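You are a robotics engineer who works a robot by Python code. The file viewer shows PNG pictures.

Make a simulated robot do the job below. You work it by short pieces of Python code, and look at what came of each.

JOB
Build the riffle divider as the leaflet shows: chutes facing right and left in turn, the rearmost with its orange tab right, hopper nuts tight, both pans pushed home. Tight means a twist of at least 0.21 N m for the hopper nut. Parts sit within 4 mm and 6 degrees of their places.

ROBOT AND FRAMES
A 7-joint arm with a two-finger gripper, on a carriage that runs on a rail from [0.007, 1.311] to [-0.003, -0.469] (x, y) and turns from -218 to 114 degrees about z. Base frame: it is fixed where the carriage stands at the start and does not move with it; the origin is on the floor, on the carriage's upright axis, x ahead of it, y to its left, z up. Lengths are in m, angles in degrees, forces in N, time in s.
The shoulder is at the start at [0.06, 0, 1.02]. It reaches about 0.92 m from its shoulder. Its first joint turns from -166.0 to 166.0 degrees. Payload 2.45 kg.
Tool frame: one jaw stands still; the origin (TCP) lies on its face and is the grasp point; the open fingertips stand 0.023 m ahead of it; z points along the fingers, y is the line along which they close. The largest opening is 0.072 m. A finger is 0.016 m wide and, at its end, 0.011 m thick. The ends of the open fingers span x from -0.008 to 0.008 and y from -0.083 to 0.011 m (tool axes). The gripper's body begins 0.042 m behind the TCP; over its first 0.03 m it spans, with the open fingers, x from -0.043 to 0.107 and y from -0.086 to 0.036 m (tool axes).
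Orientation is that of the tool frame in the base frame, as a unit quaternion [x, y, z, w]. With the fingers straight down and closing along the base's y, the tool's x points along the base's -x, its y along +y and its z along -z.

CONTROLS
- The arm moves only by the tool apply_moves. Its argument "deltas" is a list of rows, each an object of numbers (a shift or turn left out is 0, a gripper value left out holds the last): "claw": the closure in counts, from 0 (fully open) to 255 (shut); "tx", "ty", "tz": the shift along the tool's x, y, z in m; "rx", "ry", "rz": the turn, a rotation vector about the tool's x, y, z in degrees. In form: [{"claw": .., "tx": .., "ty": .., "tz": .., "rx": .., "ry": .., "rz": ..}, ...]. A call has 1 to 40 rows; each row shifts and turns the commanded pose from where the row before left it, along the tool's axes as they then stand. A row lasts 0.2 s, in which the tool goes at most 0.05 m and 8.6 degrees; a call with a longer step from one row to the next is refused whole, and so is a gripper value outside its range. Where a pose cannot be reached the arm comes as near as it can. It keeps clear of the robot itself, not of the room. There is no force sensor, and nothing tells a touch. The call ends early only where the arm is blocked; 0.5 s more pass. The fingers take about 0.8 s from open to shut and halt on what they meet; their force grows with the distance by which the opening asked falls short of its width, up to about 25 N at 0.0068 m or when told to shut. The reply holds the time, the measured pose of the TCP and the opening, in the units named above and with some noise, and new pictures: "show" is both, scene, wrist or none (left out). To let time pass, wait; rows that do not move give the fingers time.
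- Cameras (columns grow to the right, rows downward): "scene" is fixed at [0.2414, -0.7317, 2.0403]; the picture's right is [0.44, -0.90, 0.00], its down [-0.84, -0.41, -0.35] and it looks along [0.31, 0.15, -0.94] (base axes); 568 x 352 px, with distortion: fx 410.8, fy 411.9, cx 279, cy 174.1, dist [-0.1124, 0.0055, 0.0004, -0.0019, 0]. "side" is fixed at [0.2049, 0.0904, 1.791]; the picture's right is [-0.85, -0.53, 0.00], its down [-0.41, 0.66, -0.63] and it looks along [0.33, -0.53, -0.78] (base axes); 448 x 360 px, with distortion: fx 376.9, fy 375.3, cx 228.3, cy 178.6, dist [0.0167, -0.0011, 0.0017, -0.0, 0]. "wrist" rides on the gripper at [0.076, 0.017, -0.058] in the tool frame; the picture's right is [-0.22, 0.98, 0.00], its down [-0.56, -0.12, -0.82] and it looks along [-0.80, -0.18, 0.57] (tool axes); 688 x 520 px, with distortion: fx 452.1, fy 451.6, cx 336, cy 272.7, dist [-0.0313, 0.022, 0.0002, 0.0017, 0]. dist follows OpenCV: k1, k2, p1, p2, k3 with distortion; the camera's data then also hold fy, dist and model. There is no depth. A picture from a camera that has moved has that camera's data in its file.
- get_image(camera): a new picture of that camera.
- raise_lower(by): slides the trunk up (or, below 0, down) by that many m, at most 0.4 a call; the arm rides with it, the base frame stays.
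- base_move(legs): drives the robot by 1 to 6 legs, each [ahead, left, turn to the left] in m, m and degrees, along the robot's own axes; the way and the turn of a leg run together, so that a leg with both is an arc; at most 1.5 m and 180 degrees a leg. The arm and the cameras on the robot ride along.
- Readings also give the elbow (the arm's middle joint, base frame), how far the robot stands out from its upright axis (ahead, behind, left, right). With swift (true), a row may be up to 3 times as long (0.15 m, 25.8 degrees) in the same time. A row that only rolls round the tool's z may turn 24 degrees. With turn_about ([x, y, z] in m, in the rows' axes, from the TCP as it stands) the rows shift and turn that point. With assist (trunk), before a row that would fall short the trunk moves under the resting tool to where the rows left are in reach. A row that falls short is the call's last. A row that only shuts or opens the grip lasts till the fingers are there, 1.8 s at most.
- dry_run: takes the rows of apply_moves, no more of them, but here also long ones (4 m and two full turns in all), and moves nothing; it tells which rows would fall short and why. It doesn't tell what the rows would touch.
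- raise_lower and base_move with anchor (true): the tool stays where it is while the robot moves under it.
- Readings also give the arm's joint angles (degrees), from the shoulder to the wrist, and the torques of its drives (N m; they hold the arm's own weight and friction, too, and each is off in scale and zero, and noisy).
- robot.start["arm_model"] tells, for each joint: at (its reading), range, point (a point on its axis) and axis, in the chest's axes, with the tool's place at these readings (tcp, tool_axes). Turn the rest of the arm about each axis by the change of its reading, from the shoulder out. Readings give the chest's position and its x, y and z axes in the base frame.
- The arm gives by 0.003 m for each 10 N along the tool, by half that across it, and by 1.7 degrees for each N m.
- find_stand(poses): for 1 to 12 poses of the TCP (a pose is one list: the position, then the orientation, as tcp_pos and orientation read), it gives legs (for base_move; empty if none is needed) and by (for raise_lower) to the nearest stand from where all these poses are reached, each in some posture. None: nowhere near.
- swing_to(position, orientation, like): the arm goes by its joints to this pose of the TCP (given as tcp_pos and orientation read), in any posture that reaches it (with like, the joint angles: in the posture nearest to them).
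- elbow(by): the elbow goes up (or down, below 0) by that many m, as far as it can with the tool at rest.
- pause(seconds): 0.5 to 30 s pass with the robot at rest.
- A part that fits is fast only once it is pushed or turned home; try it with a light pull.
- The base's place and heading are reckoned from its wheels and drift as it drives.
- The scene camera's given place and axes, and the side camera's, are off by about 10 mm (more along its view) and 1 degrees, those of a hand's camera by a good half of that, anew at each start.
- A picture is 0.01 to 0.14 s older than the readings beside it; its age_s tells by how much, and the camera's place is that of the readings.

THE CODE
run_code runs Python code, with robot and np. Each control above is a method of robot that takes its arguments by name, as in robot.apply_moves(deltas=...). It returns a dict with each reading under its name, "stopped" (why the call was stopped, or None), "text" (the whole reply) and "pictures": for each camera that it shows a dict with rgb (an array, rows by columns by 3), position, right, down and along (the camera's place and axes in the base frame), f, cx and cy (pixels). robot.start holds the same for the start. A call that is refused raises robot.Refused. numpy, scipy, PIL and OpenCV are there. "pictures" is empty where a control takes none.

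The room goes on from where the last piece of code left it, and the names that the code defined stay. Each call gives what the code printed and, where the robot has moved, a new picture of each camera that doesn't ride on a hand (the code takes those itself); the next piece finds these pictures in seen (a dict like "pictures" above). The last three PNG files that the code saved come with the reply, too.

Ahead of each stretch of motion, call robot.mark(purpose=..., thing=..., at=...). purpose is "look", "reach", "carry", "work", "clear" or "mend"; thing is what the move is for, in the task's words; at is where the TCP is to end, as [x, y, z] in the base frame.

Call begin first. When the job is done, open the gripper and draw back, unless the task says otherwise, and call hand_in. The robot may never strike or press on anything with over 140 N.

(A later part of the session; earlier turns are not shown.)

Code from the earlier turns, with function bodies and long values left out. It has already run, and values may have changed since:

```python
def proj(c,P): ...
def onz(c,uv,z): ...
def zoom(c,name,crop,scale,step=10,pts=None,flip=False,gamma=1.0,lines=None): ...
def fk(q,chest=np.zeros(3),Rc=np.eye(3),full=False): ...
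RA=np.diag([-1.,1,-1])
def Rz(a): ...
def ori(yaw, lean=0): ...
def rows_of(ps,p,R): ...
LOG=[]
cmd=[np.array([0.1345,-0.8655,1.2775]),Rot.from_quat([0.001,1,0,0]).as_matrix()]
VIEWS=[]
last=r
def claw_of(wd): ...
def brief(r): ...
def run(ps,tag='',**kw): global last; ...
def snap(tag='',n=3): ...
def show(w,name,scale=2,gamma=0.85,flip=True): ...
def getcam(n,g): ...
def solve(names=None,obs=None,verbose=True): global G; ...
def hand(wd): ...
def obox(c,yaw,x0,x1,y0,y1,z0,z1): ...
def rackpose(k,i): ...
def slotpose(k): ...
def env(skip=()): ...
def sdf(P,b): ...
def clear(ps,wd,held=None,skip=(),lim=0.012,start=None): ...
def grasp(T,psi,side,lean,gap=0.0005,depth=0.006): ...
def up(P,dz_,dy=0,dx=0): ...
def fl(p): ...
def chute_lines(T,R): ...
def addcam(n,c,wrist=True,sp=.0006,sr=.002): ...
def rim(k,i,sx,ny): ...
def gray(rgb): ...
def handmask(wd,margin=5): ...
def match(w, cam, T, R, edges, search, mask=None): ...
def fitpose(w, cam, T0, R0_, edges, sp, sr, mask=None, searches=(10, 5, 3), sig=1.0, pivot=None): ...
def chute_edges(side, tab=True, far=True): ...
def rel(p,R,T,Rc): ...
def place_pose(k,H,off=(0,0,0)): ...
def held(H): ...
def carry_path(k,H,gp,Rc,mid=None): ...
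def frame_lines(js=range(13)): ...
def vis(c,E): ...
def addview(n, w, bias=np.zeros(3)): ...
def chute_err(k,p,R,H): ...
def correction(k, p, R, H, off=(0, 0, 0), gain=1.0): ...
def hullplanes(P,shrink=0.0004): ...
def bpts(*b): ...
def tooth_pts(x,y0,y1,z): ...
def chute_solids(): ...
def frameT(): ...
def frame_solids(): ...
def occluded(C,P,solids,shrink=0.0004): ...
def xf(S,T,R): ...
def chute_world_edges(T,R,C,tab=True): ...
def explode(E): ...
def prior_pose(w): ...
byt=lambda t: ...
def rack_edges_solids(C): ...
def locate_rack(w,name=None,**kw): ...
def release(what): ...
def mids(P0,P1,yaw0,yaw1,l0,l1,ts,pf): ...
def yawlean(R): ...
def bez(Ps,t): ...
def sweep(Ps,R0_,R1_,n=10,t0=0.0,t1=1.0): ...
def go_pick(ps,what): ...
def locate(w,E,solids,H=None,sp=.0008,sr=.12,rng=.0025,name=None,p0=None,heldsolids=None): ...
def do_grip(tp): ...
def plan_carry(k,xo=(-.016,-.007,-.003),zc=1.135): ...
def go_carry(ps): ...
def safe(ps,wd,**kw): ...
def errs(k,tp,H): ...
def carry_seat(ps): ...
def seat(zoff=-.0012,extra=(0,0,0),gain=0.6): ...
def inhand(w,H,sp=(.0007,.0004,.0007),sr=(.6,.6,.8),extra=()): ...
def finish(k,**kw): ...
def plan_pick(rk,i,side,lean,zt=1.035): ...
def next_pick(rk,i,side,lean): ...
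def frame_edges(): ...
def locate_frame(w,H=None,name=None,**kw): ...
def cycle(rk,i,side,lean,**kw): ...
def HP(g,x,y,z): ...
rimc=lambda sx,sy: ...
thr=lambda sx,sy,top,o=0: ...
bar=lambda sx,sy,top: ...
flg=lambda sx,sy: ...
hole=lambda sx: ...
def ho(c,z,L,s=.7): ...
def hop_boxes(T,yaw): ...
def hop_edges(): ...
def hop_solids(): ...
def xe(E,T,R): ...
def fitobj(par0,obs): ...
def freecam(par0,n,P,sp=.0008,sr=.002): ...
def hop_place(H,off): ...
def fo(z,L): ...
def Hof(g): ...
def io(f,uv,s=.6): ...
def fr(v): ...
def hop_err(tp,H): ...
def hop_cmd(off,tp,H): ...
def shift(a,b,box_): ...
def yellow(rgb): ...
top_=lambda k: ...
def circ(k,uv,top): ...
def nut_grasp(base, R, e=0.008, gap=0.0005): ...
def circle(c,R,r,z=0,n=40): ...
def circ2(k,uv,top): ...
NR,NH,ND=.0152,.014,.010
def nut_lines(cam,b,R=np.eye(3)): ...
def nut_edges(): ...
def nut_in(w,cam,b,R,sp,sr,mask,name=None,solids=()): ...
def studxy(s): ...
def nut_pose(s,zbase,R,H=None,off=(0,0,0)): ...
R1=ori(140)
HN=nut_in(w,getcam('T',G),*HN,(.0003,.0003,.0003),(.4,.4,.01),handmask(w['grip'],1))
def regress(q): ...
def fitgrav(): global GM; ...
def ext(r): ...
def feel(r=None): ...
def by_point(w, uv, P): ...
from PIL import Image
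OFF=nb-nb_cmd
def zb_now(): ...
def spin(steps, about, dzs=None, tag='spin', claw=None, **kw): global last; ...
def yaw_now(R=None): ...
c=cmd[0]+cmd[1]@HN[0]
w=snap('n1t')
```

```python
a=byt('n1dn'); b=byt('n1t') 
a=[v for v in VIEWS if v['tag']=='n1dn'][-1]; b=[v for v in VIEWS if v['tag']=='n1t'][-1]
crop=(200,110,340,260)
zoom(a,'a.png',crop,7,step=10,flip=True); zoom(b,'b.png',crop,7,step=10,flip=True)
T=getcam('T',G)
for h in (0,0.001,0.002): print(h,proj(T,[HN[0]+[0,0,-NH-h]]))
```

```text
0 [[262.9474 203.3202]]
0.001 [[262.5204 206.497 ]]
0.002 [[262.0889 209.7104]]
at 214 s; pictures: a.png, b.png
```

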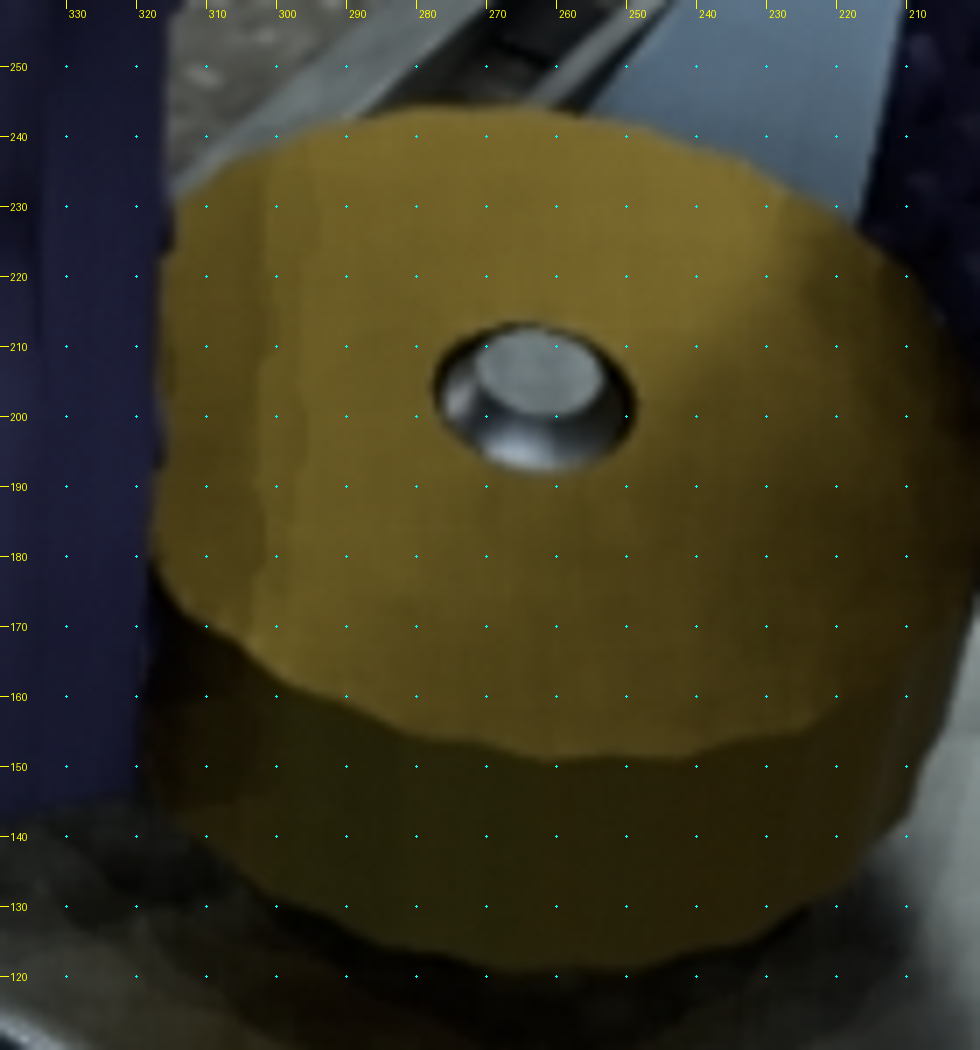

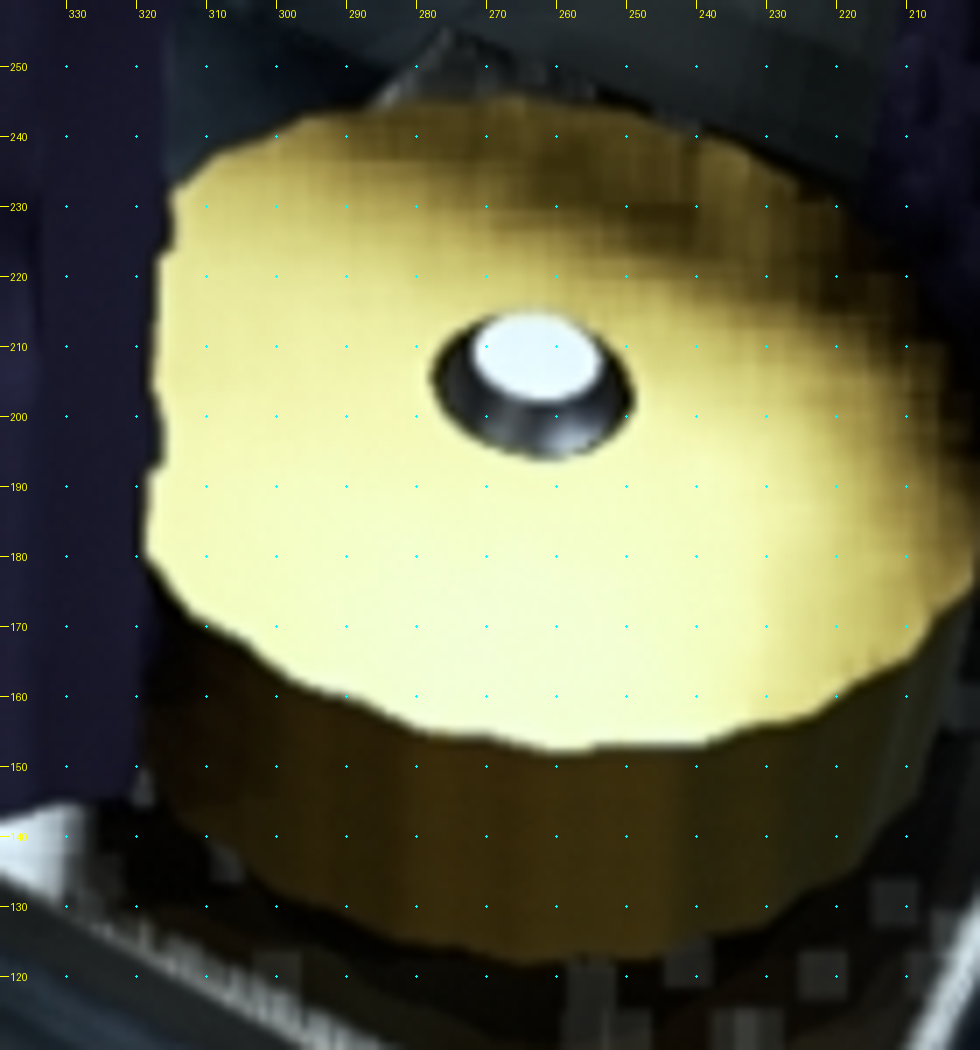

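```python
steps=[8,14]+[16]*11+[12]
print(sum(steps))
spin(steps,HN[0],tag='n1t',swift=True)
print(yaw_now(), feel())
w=snap('n1t'); show(w,'w.png',scale=1.5); zoom(w,'b.png',crop,7,step=10,flip=True)
```

```text
210
n1t 14 rows t 216.9 tcp [ 0.5335 -0.5747  1.0004] err(mm) [-1.1 -1.6 -0.1] rot(deg) [ 0.29 -0.3  -0.08] grip 0.0282 q [-10.7, 38.6, -33.5, 107.6, 18.0, 50.0, 106.3] tq [0.21, -18.68, -4.89, -4.66, 0.07, -0.44, -0.31] chest z 1.100 stopped None
-160.00000000000006 force on hand [-3.5  4.3  5.9] N, j7 -0.04 Nm
at 217 s; pictures: scene, side, w.png, b.png
```

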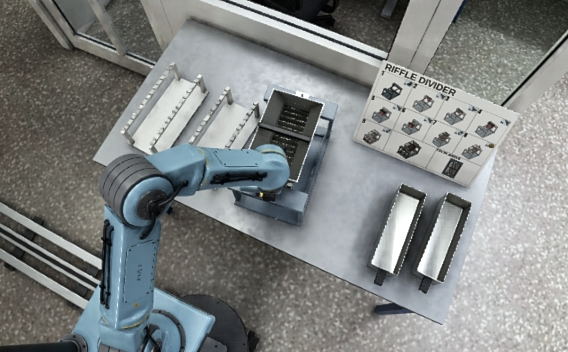

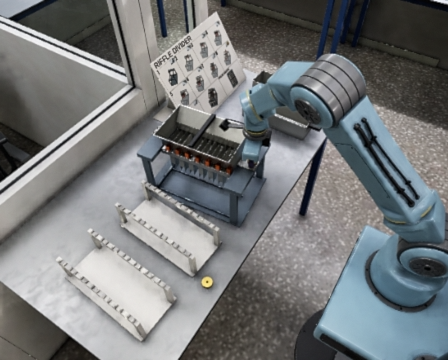

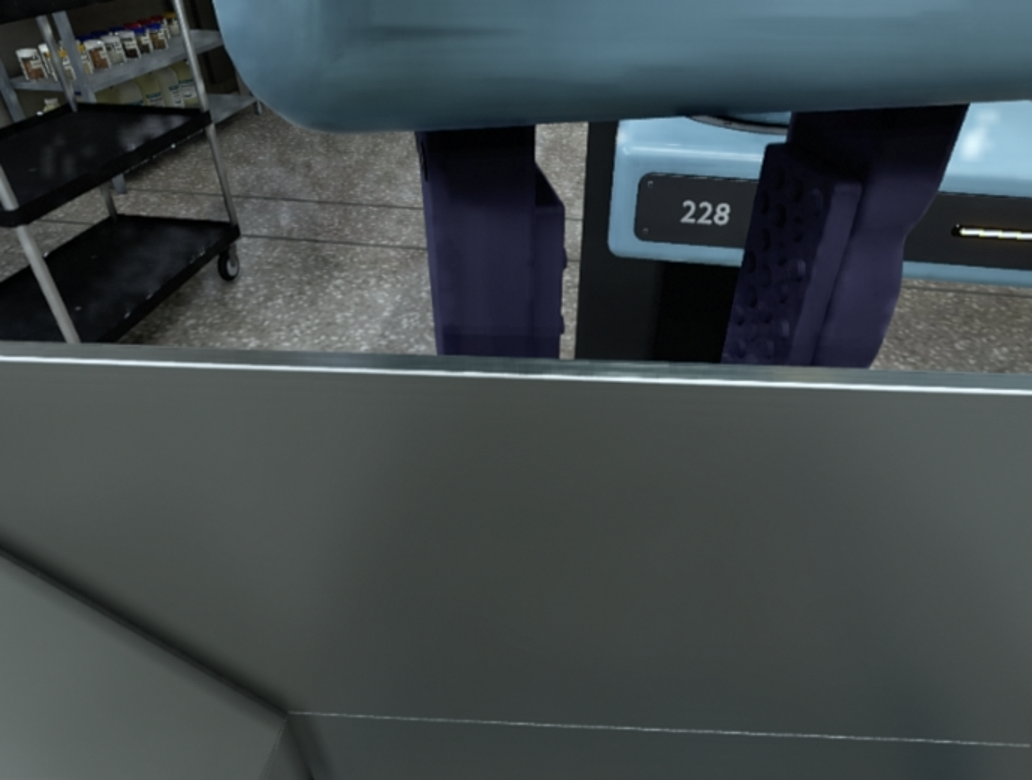

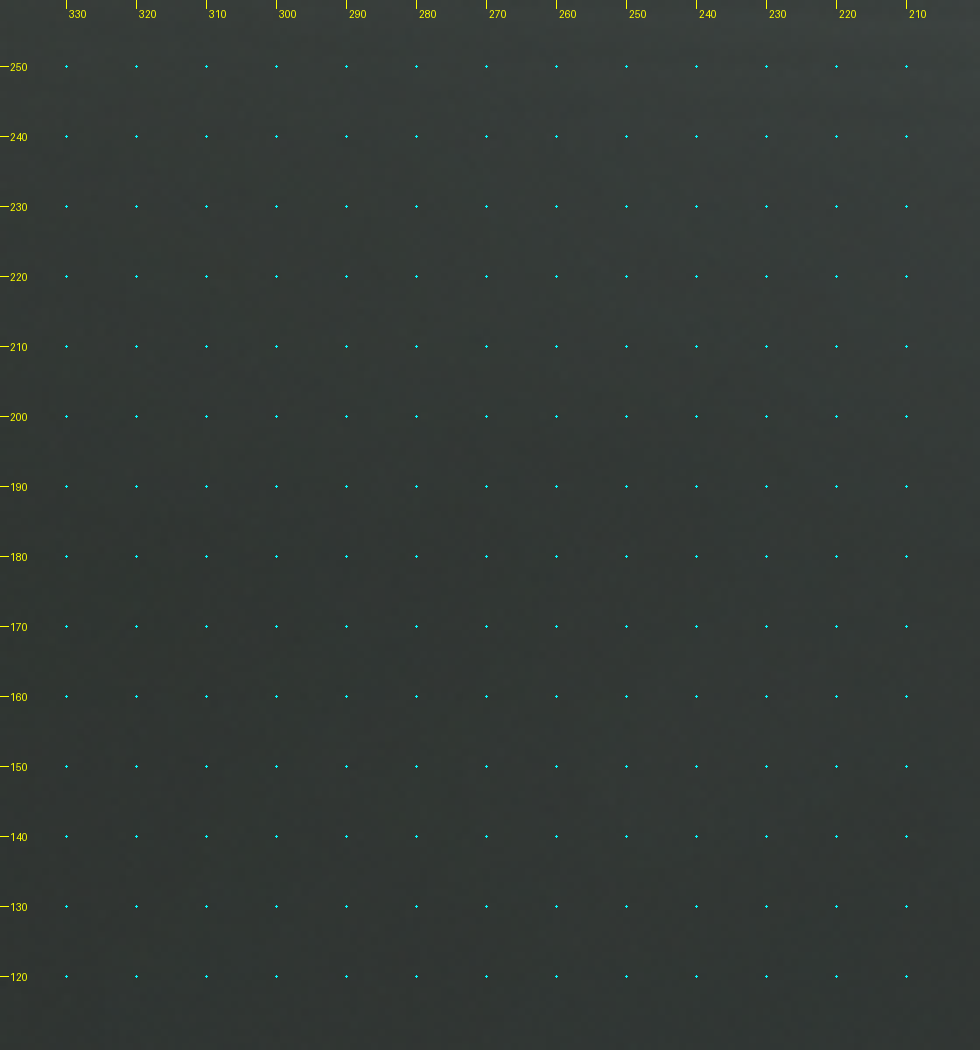

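```python
CN=cmd[0]+cmd[1]@HN[0]; print(CN)
def around(c,y0,y1,gap,step=22,dz_=0,ease=(.4,.75)):
    # poses of the hand turning about the upright axis through c (nut base, commanded) from yaw y0 to y1
    tot=abs(y1-y0); n=max(1,int(np.ceil(tot/step+2*len(ease)-2*sum(ease))))
    wts=np.ones(n)
    for i,e in enumerate(ease):
        if i<n/2: wts[i]=wts[n-1-i]=e
    t=np.cumsum(wts)/wts.sum(); H=np.array([HN[0][0],HN[0][1]-gap,HN[0][2]])
    return [(c+[0,0,dz_*u]-ori(y0+(y1-y0)*u)@H,ori(y0+(y1-y0)*u)) for u in t]
def at_nut(c,y,gap): return (c-ori(y)@np.array([HN[0][0],HN[0][1]-gap,HN[0][2]]),ori(y))
GAP=0.0037
cb=CN+[0,0,0.001]
ps=[(cmd[0],cmd[1],claw_of(0.0362)),at_nut(cb,-160,GAP)]+around(cb,-160,150,GAP,24)
print(len(ps),clear(ps,0.0362))
print(robot.dry_run(deltas=rows_of(ps+around(cb,150,-210,GAP,40,ease=()),*cmd))['text'][:600])
```

```text
[ 0.5294 -0.5596  0.9703]
17 reach 0.506; mov-hopend-1 6.2@14, fix-hopend-1 6.9@5, fix-stud-1 9.8@0
every row is in reach
at 217 s; pictures: scene, side
```

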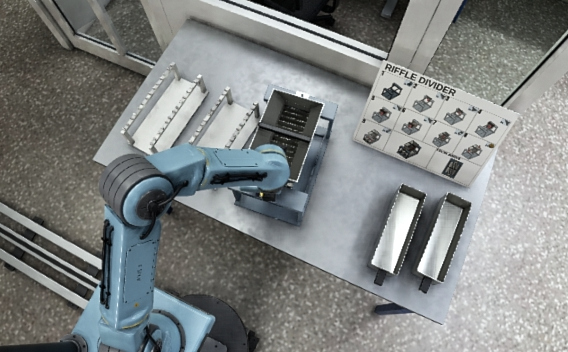

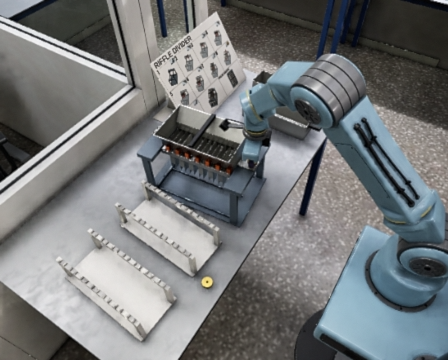

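```python
robot.mark(purpose='reach',thing='first hopper nut',at=[float(x) for x in ps[-1][0]])
run(ps,'n1back',swift=True); print(feel())
w=snap('n1b'); show(w,'w.png',scale=1.5); zoom(w,'b.png',(190,110,340,260),7,step=10,flip=True)
```

```text
n1back 17 rows t 221.0 tcp [ 0.5209 -0.577   1.0021] err(mm) [ 0.3 -1.5  0.6] rot(deg) [ 0.08 -0.14  0.45] grip 0.0365 q [45.1, 41.1, 44.5, 110.4, -54.3, 52.8, -142.3] tq [-1.14, -19.69, 4.09, -4.47, 0.33, -0.1, -0.27] chest z 1.100 stopped None
force on hand [ 0.2 -0.  -1.6] N, j7 0.00 Nm
at 221 s; pictures: scene, side, w.png, b.png
```

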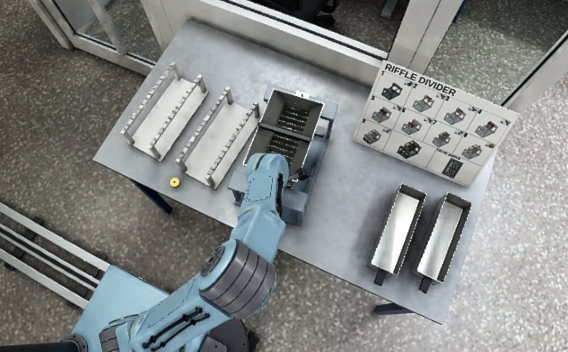

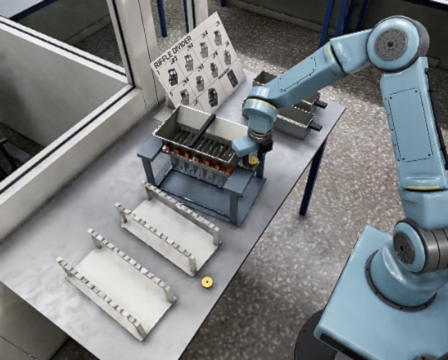

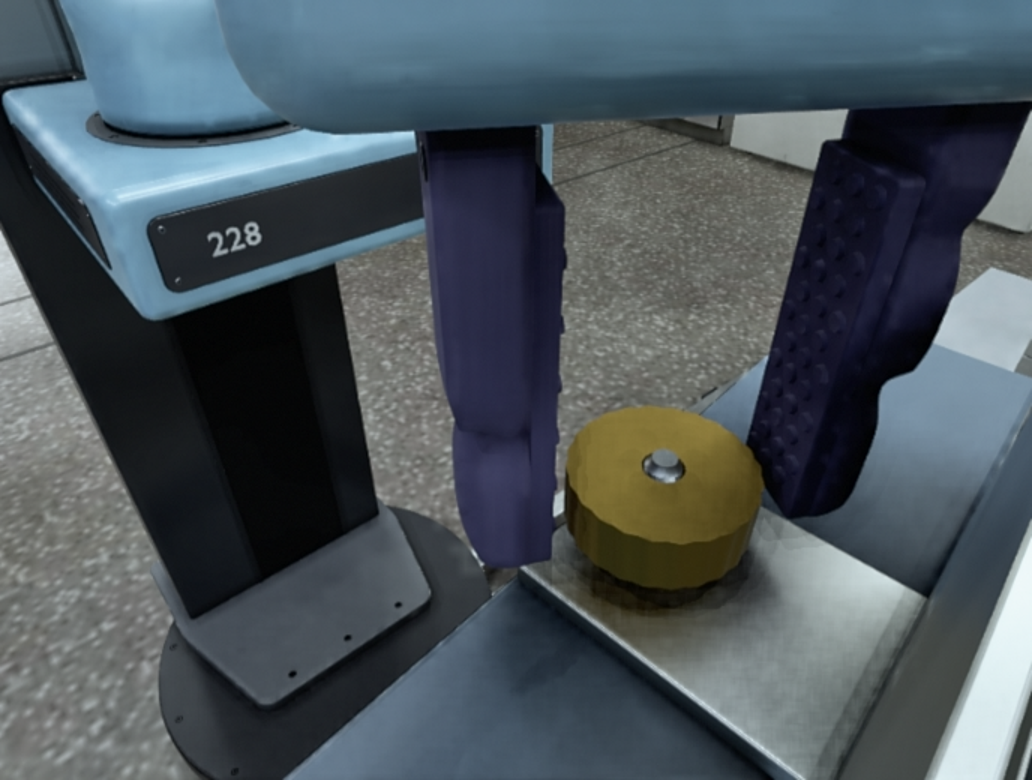

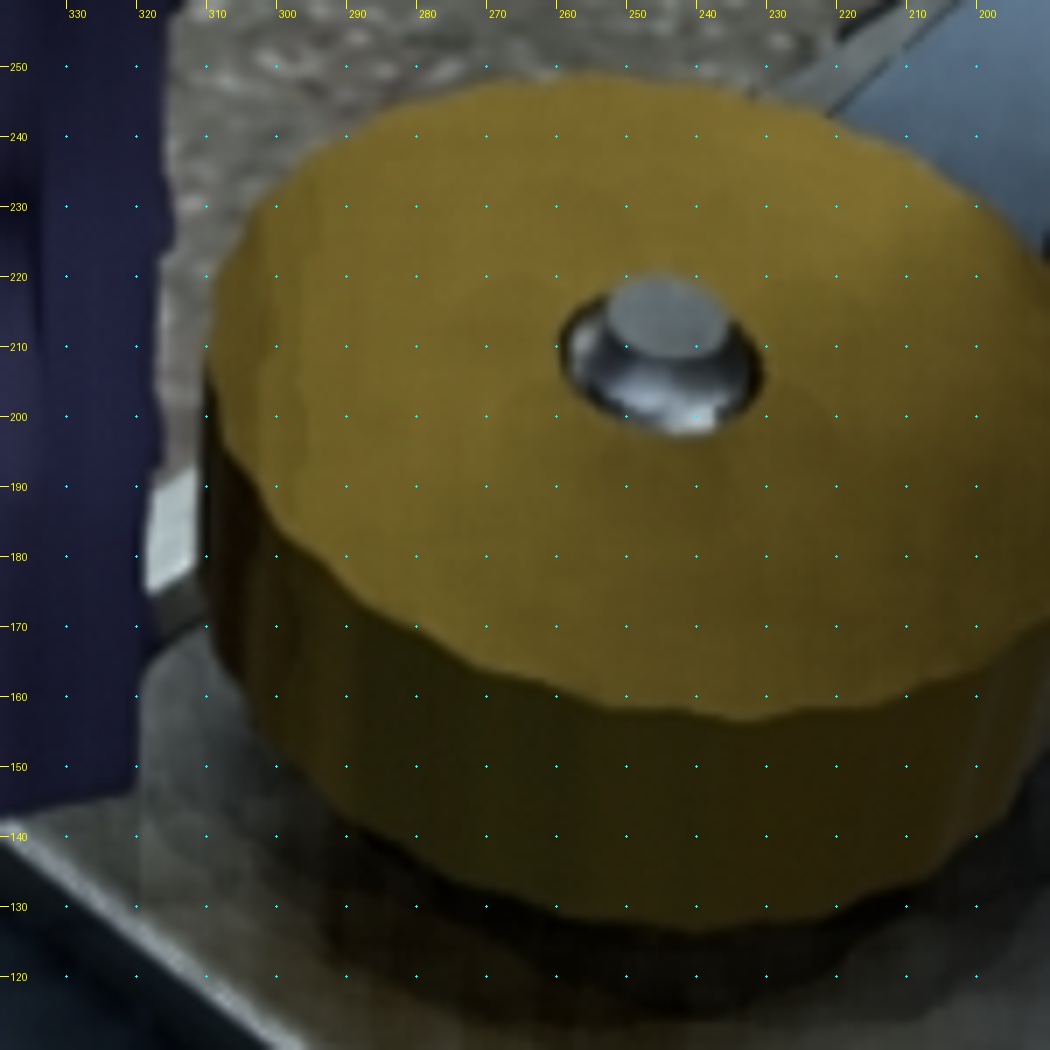

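```python
T=getcam('T',G)
# where is the stud's tip in commanded coordinates?
ztool=(cmd[0][2]+OFF[2])-G['zs']
Pt=onz(T,[(244.0,214.2)],ztool)[0]; print('stud tip in tool',Pt, 'cmd coords',cmd[0]+cmd[1]@Pt)
print(onz(T,[(245.0,207.7)],ztool+.002)[0])
LIGHT=claw_of(0.0275)
def stroke(c,y0=150,y1=-210,step=22,tag='n1t',grip=LIGHT):
    g=at_nut(c,y0,0.0003)
    ps=[g,(g[0],g[1],grip)]+around(c,y0,y1,0.0003,step,dz_=-0.001*(y0-y1)/360)
    robot.mark(purpose='work',thing='first hopper nut',at=[float(x) for x in ps[-1][0]])
    run(ps,tag,swift=True); print(feel())
    return c+[0,0,-0.001*(y0-y1)/360]
cb=np.array([0.5296,-0.5596,0.9713])
cb=stroke(cb)
w=snap('n1t'); show(w,'w.png',scale=1.5); zoom(w,'b.png',(190,110,340,260),7,step=10,flip=True)
```

```text
stud tip in tool [-0.0009 -0.019   0.0142] cmd coords [ 0.5293 -0.5586  0.9873]
[-0.0009 -0.019   0.0162]
n1t 21 rows t 225.8 tcp [ 0.5239 -0.5732  0.9988] err(mm) [ 1.3 -0.7 -1.7] rot(deg) [ 0.02 -0.36 -0.02] grip 0.0289 q [-19.5, 42.2, -46.6, 110.4, 28.6, 53.8, 144.5] tq [-0.65, -19.5, -5.09, -4.44, 0.16, -0.1, -0.26] chest z 1.100 stopped None
force on hand [-2.6  2.4  5.3] N, j7 0.01 Nm
at 226 s; pictures: scene, side, w.png, b.png
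```

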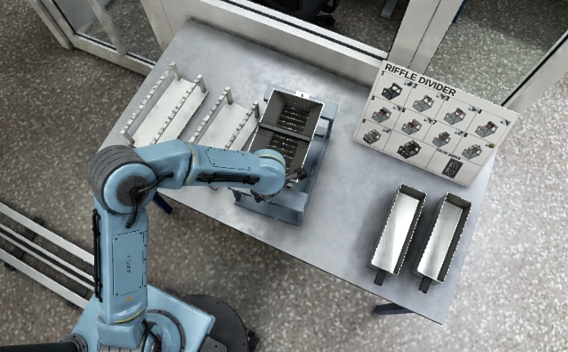

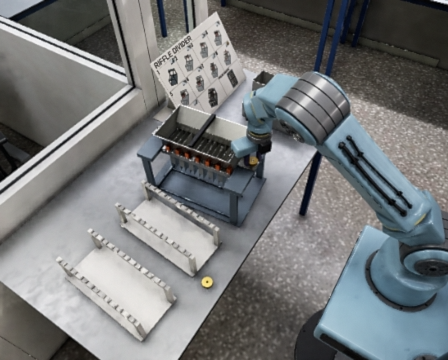

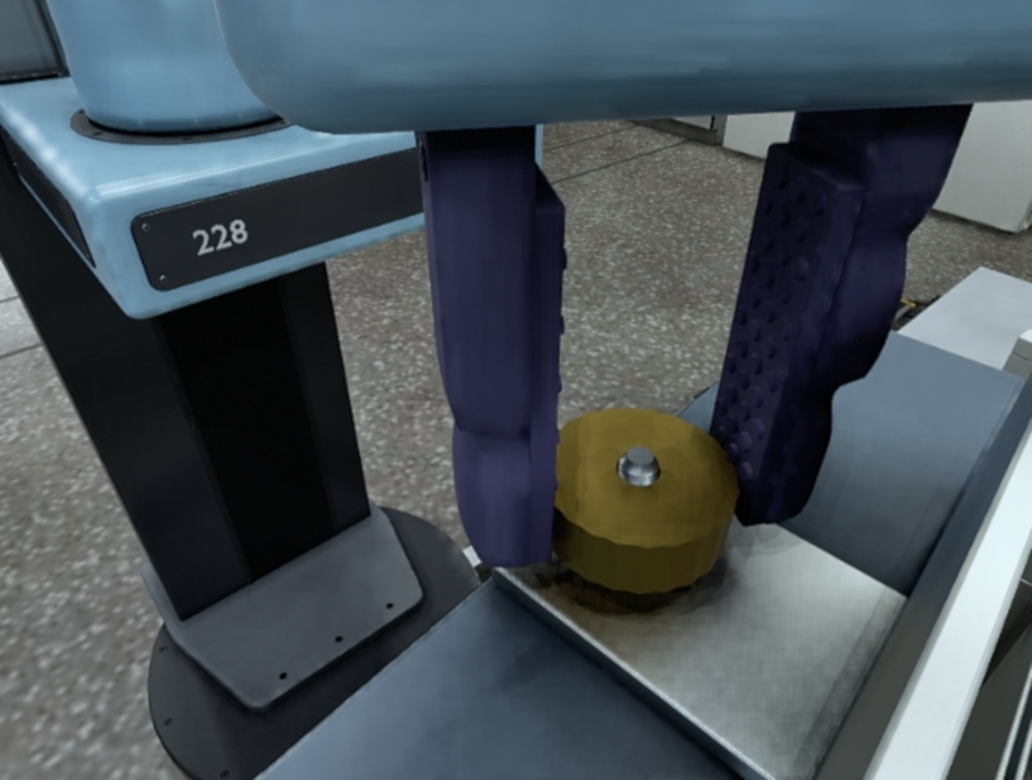

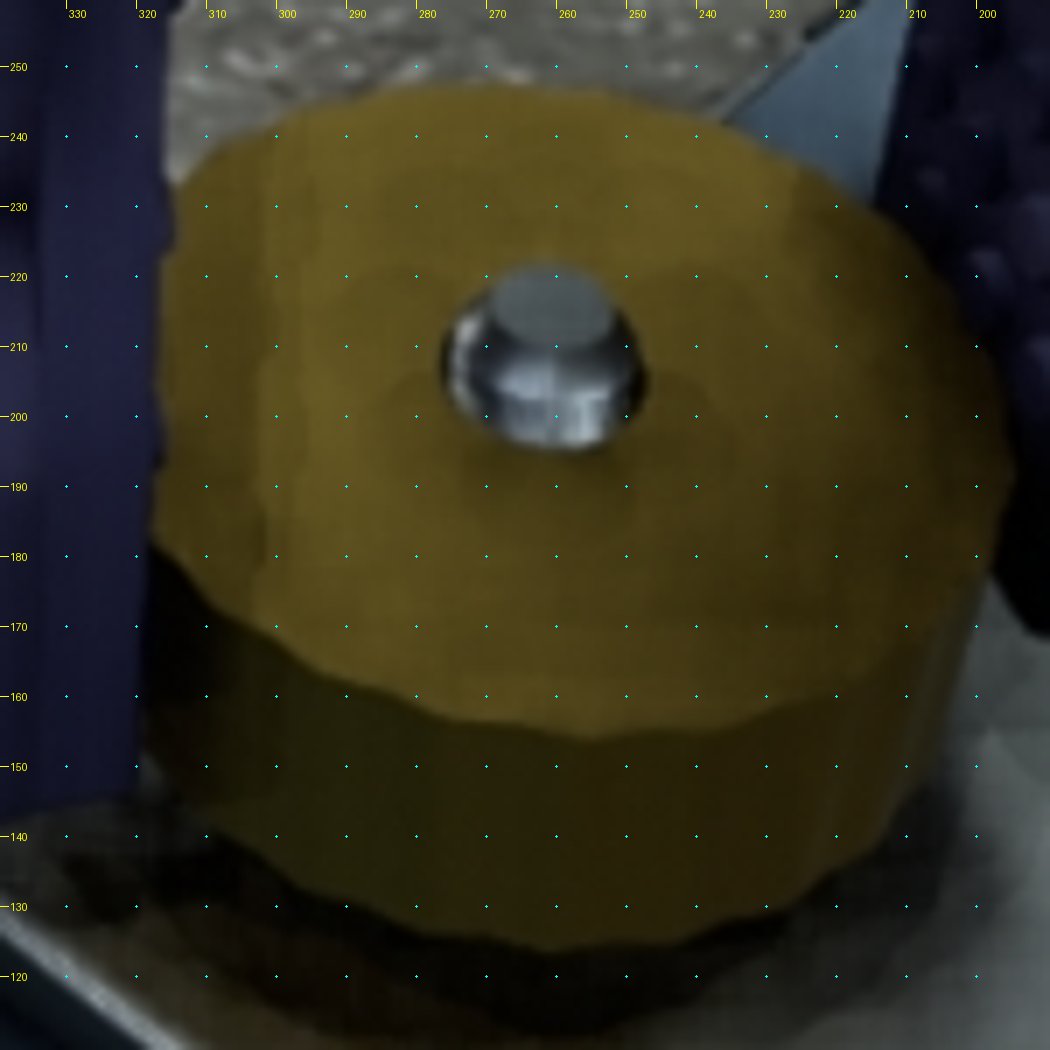

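```python
def windback(c,y0=-210,y1=150,thing='first hopper nut'):
    ps=[(cmd[0],cmd[1],claw_of(0.0362)),at_nut(c,y0,0.0034)]+around(c,y0,y1,0.0034,25)
    robot.mark(purpose='reach',thing=thing,at=[float(x) for x in ps[-1][0]])
    run(ps,'n1back',swift=True); print('   ',feel())
cb=cb+[0,0.0003,0.0005]
for k in range(3):
    windback(cb); cb=stroke(cb)
    w=snap('n1t'); zoom(w,'b%d.png'%k,(150,60,380,270),4.5,step=10,flip=True)
    if abs(ext(last)[1][6])>0.12: break
```

```text
n1back 19 rows t 230.2 tcp [ 0.522  -0.5769  0.9988] err(mm) [ 1.  -2.  -2.2] rot(deg) [ 0.05 -0.25  0.45] grip 0.0354 q [45.1, 41.2, 44.6, 110.3, -54.4, 52.9, -142.3] tq [-1.56, -19.19, 4.4, -4.5, 0.32, -0.1, -0.22] chest z 1.100 stopped None
    force on hand [-0.4 -0.5 -0.6] N, j7 0.05 Nm
n1t 21 rows t 235.2 tcp [ 0.5233 -0.5725  0.9974] err(mm) [ 0.7 -0.3 -2.6] rot(deg) [ 0.05 -0.25 -0.16] grip 0.0289 q [-19.6, 42.4, -46.8, 110.3, 28.7, 54.2, 144.4] tq [-1.81, -18.72, -4.86, -3.01, 0.01, 0.44, -0.33] chest z 1.100 stopped None
force on hand [0.3 0.5 5.9] N, j7 -0.06 Nm
n1back 19 rows t 239.7 tcp [ 0.5215 -0.5771  0.9984] err(mm) [ 0.5 -2.2 -1.6] rot(deg) [ 0.08 -0.14  0.34] grip 0.0359 q [45.4, 41.5, 45.1, 110.4, -55.1, 53.0, -141.6] tq [-1.08, -19.08, 4.39, -4.28, 0.33, -0.05, -0.25] chest z 1.099 stopped None
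    force on hand [ 0.1 -0.2 -0.5] N, j7 0.02 Nm
n1t 21 rows t 244.8 tcp [ 0.524  -0.5735  0.9955] err(mm) [ 1.4 -1.3 -3.5] rot(deg) [ 0.11 -0.03 -0.13] grip 0.0287 q [-19.0, 42.3, -45.9, 110.2, 28.2, 53.6, 145.1] tq [-0.85, -19.37, -5.13, -3.92, 0.01, 0.36, -0.37] chest z 1.101 stopped None
force on hand [-0.7  1.6  4.6] N, j7 -0.10 Nm
n1back 19 rows t 249.4 tcp [ 0.5217 -0.5741  0.9952] err(mm) [ 0.7  0.8 -3.8] rot(deg) [ 0.08 -0.14 -0.02] grip 0.0358 q [45.8, 42.2, 45.8, 110.6, -56.3, 53.1, -140.3] tq [-1.2, -19.22, 4.51, -3.97, 0.19, -0.07, -0.36] chest z 1.100 stopped None
    force on hand [ 0.  -0.  -0.2] N, j7 -0.09 Nm
n1t 21 rows t 254.2 tcp [ 0.5227 -0.5731  0.9935] err(mm) [ 0.1 -0.9 -4.5] rot(deg) [ 0.27 -0.31 -0.02] grip 0.0295 q [-19.0, 42.3, -46.0, 110.4, 28.7, 53.6, 144.4] tq [-1.82, -18.47, -4.1, -4.63, 0.31, 0.27, -0.22] chest z 1.100 stopped None
force on hand [-3.4  0.8  7.4] N, j7 0.05 Nm
at 254 s; pictures: scene, side, b0.png, b1.png, b2.png
```

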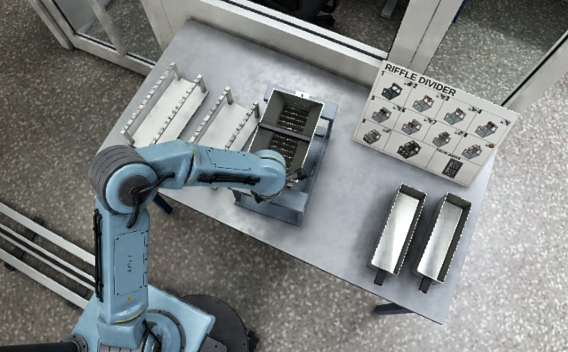

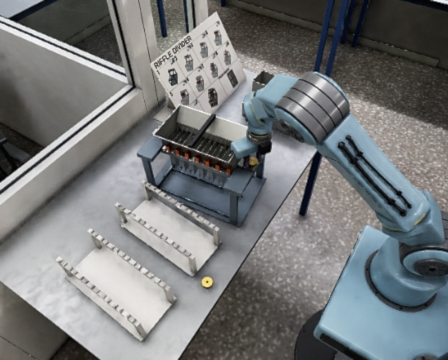

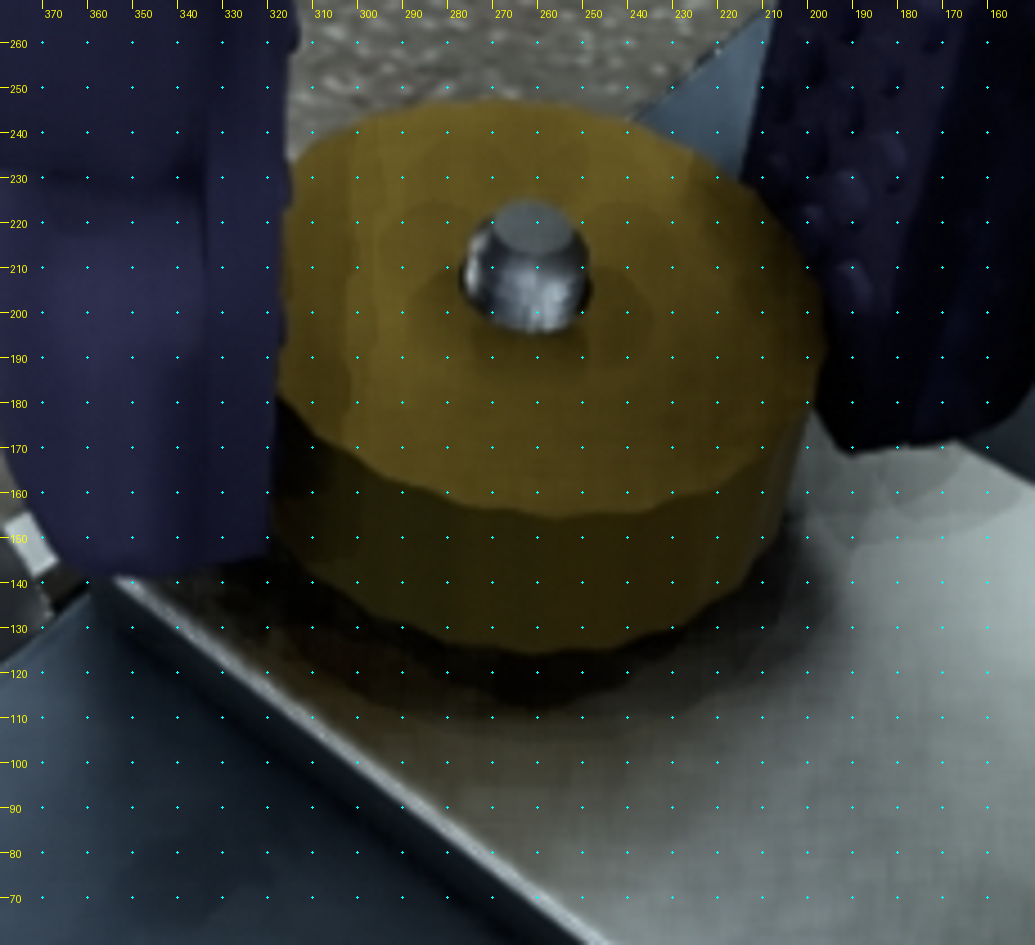

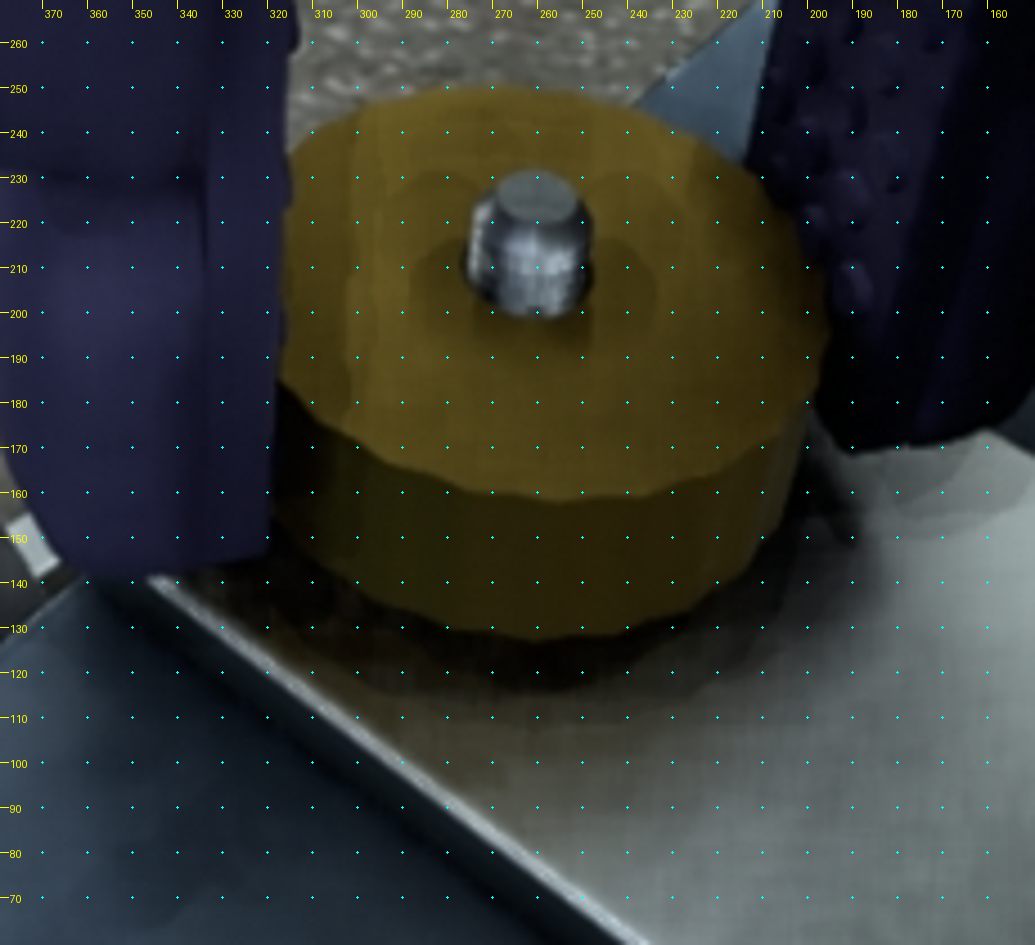

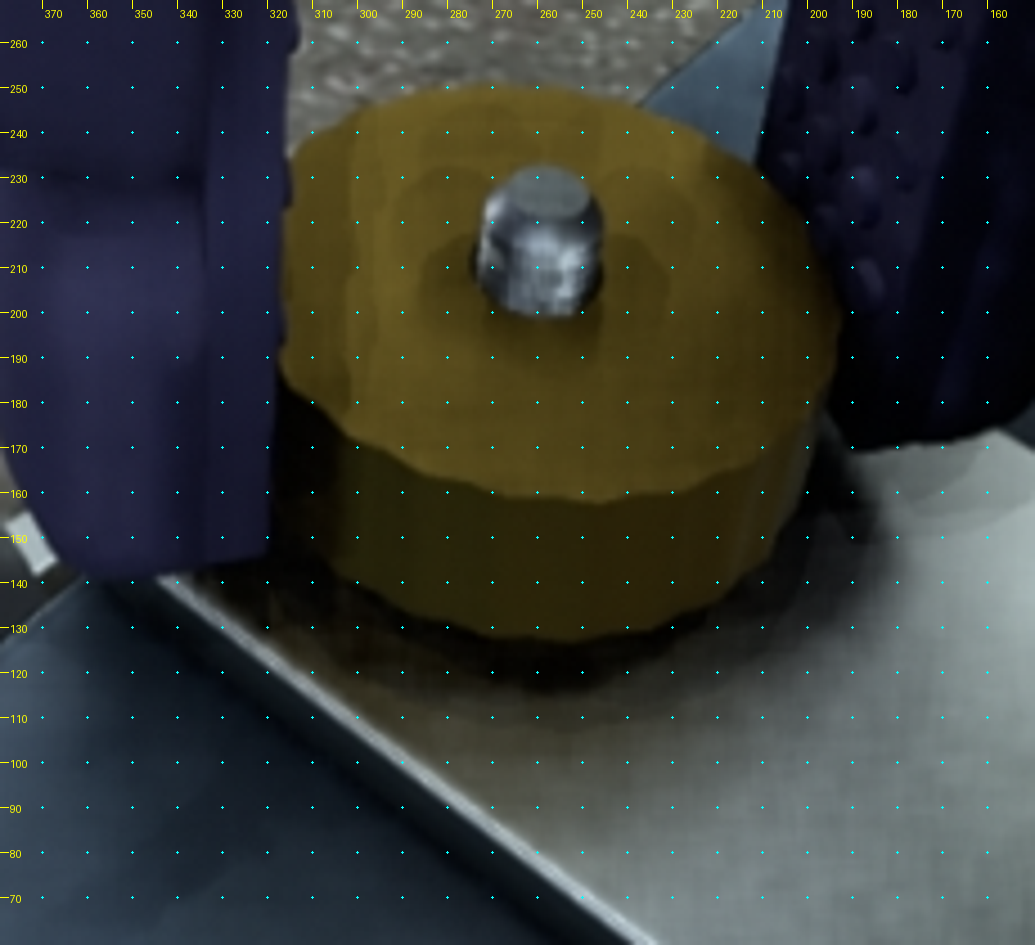

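```python
V=[v for v in VIEWS if v['tag']=='n1t'][-4:]
ims=[]
for i,v in enumerate(V):
    zoom(v,'tmp.png',(238,188,286,240),10,step=10,flip=True,gamma=.7); ims.append(Image.open('tmp.png').copy())
im=Image.new('RGB',(960,1040))
for i,m in enumerate(ims): im.paste(m,((i%2)*480,(i//2)*520))
im.save('a.png')
for l in LOG[-9:]:
    r=l['r']; print(l['tag'],np.round(l['cmd'][0],4),r['tcp_pos'],np.round(fk(r['joint angles'],np.array(r['chest position']),np.array(r['chest axes']).T)[0],4),r['chest position'],np.round(ext(r)[1],2))
```

```text
n1t [ 0.5346 -0.5731  1.0005] [0.5335, -0.5747, 1.0004] [ 0.5367 -0.5731  1.0009] [-0.0016, -0.4617, 1.0999] [ 1.41  2.95 -1.39 -0.86 -0.2  -0.58 -0.04]
n1back [ 0.5206 -0.5755  1.0015] [0.5209, -0.577, 1.0021] [ 0.5222 -0.5764  0.9996] [-0.0017, -0.4623, 1.1001] [ 0.06 -0.65 -0.01 -0.34  0.08  0.    0.  ]
n1t [ 0.5226 -0.5725  1.0005] [0.5239, -0.5732, 0.9988] [ 0.5238 -0.5728  0.9984] [-0.0018, -0.4622, 1.1004] [ 0.55  2.82 -0.06 -0.97 -0.15 -0.15  0.01]
n1back [ 0.521  -0.5749  1.001 ] [0.522, -0.5769, 0.9988] [ 0.5229 -0.5762  0.999 ] [-0.0016, -0.4624, 1.0996] [-0.36 -0.13  0.29 -0.36  0.07  0.    0.05]
n1t [ 0.5226 -0.5722  1.    ] [0.5233, -0.5725, 0.9974] [ 0.5242 -0.5728  0.9977] [-0.0015, -0.4625, 1.1003] [-0.61  3.64  0.2   0.45 -0.3   0.38 -0.06]
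n1back [ 0.521  -0.5749  1.    ] [0.5215, -0.5771, 0.9984] [ 0.5218 -0.5758  0.9971] [-0.0026, -0.4622, 1.0987] [ 0.12  0.    0.22 -0.17  0.08  0.05  0.02]
n1t [ 0.5226 -0.5722  0.999 ] [0.524, -0.5735, 0.9955] [ 0.5233 -0.573   0.9965] [-0.0028, -0.4622, 1.1007] [ 0.35  3.02 -0.15 -0.46 -0.3   0.3  -0.1 ]
n1back [ 0.521  -0.5749  0.999 ] [0.5217, -0.5741, 0.9952] [ 0.5209 -0.5754  0.9951] [-0.0029, -0.4623, 1.1003] [-0.   -0.06  0.24  0.07 -0.06  0.03 -0.09]
n1t [ 0.5226 -0.5722  0.998 ] [0.5227, -0.5731, 0.9935] [ 0.5225 -0.5732  0.9957] [-0.003, -0.4624, 1.1002] [-0.62  3.92  0.89 -1.19  0.    0.21  0.05]
at 254 s; pictures: tmp.png, a.png
```

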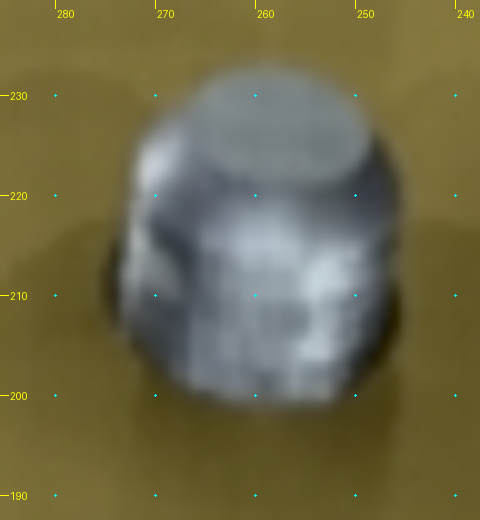

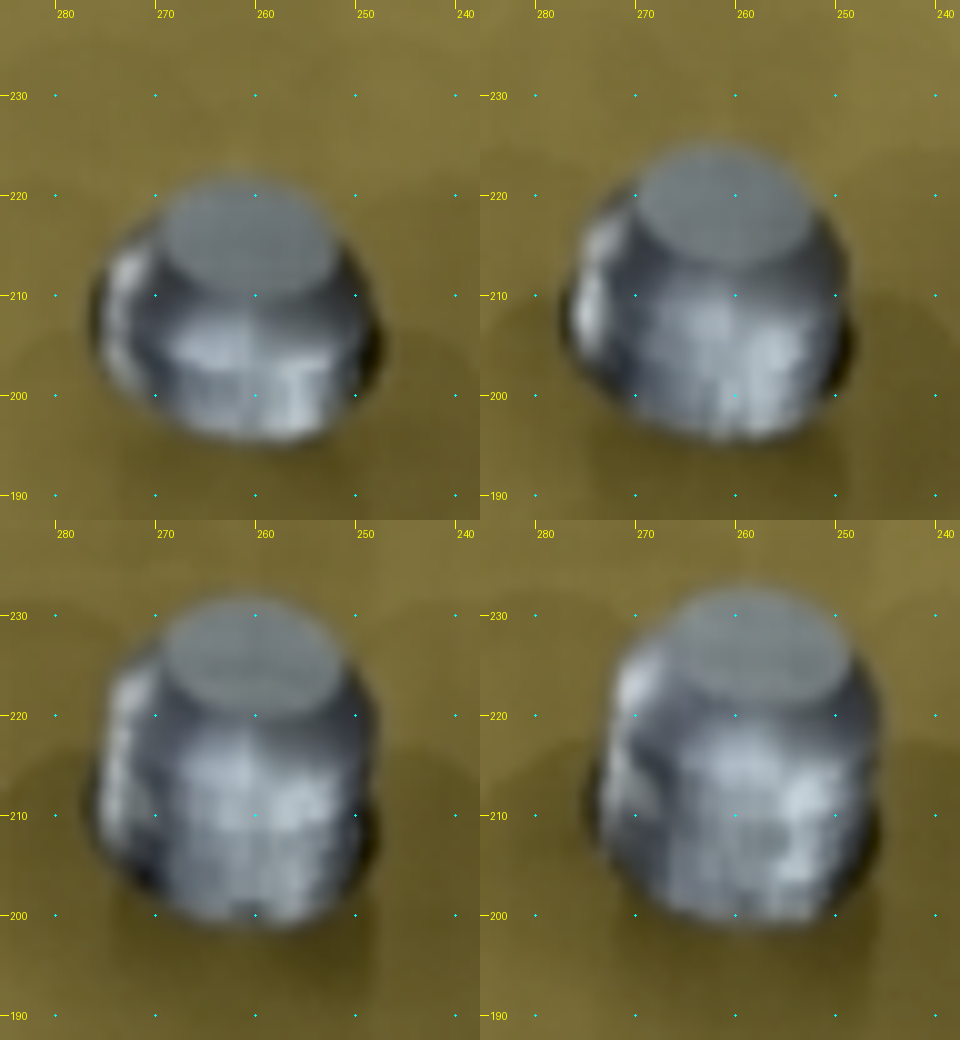

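```python
r=robot.get_image(camera='side'); print([k for k in r.keys()]); print(r['text'][:600])
print(last['text'][:1500])
```

```text
['stopped', 'text', 'taken', 'pictures']
taken
time: 254.2
tcp_pos: [0.5227, -0.5731, 0.9935]
orientation: [0.966, -0.259, 0.002, -0.003]
grip_width: 0.0295
joint angles: [-19.0, 42.3, -46.0, 110.4, 28.7, 53.6, 144.4]
joint torques: [-1.82, -18.47, -4.1, -4.63, 0.31, 0.27, -0.22]
elbow: [0.3448, -0.3927, 1.3825]
joints allow a turn about the tool's z of: [110.0, -360.0]
trunk travel left (down, up): [-0.583, 0.007]
robot x, y, heading: [0.0004, -0.4595, -0.2]
stands out: [0.612, 0.228, 1.983, 0.219]
chest position: [-0.003, -0.4624, 1.1002]
chest axes: [[1.0, -0.0031, 0.0001], [0.0031, 1.0, 0.0001], [-0.0001, -0.0001, 1.0]]
at 254 s; pictures: none, as the robot has not moved
```

```python
def twist(r=None):
    r=r or last; Fh,d=ext(r); return d[6],Fh
robot.mark(purpose='work',thing='first hopper nut',at=[float(x) for x in at_nut(cb,-235,0.0003)[0]])
yw=-210
g=at_nut(cb,yw-7,0.0003)
run([(cmd[0],cmd[1],255),g],'n1tight'); yw-=7; print(feel()); w=snap('n1tight'); zoom(w,'b0.png',(150,60,380,270),4.5,step=10,flip=True)
for k in range(2):
    if abs(twist()[0])>0.33: break
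    yw-=7; run([at_nut(cb,yw,0.0003)],'n1tight'); print(feel()); w=snap('n1tight'); zoom(w,'b%d.png'%(k+1),(150,60,380,270),4.5,step=10,flip=True)
```

```text
n1tight 2 rows t 255.2 tcp [ 0.5209 -0.5732  0.9953] err(mm) [-0.1 -2.  -2.7] rot(deg) [ 0.33 -0.47  0.38] grip 0.0282 q [-19.9, 42.6, -47.1, 110.8, 29.8, 53.9, 150.1] tq [-1.52, -18.35, -4.98, -3.25, 0.39, 0.11, -0.18] chest z 1.099 stopped None
force on hand [-2.2  1.2  8.3] N, j7 0.09 Nm
n1tight 1 rows t 255.8 tcp [ 0.5205 -0.5713  0.995 ] err(mm) [ 0.9 -1.2 -3. ] rot(deg) [ 0.28 -0.23  0.46] grip 0.0282 q [-21.3, 43.4, -49.2, 111.1, 31.1, 55.1, 155.1] tq [-0.99, -17.43, -4.95, -3.19, 0.34, 0.36, -0.02] chest z 1.099 stopped None
force on hand [-2.2  1.5 10. ] N, j7 0.25 Nm
n1tight 1 rows t 256.4 tcp [ 0.5196 -0.5689  0.995 ] err(mm) [ 1.2 -0.1 -3. ] rot(deg) [ 0.27 -0.51  0.43] grip 0.0282 q [-23.4, 44.9, -52.5, 111.6, 33.7, 56.9, 158.9] tq [-0.65, -17.32, -5.31, -2.82, 0.13, 0.31, 0.06] chest z 1.099 stopped None
force on hand [-1.2  2.1 10.3] N, j7 0.33 Nm
at 256 s; pictures: scene, side, b0.png, b1.png, b2.png
```

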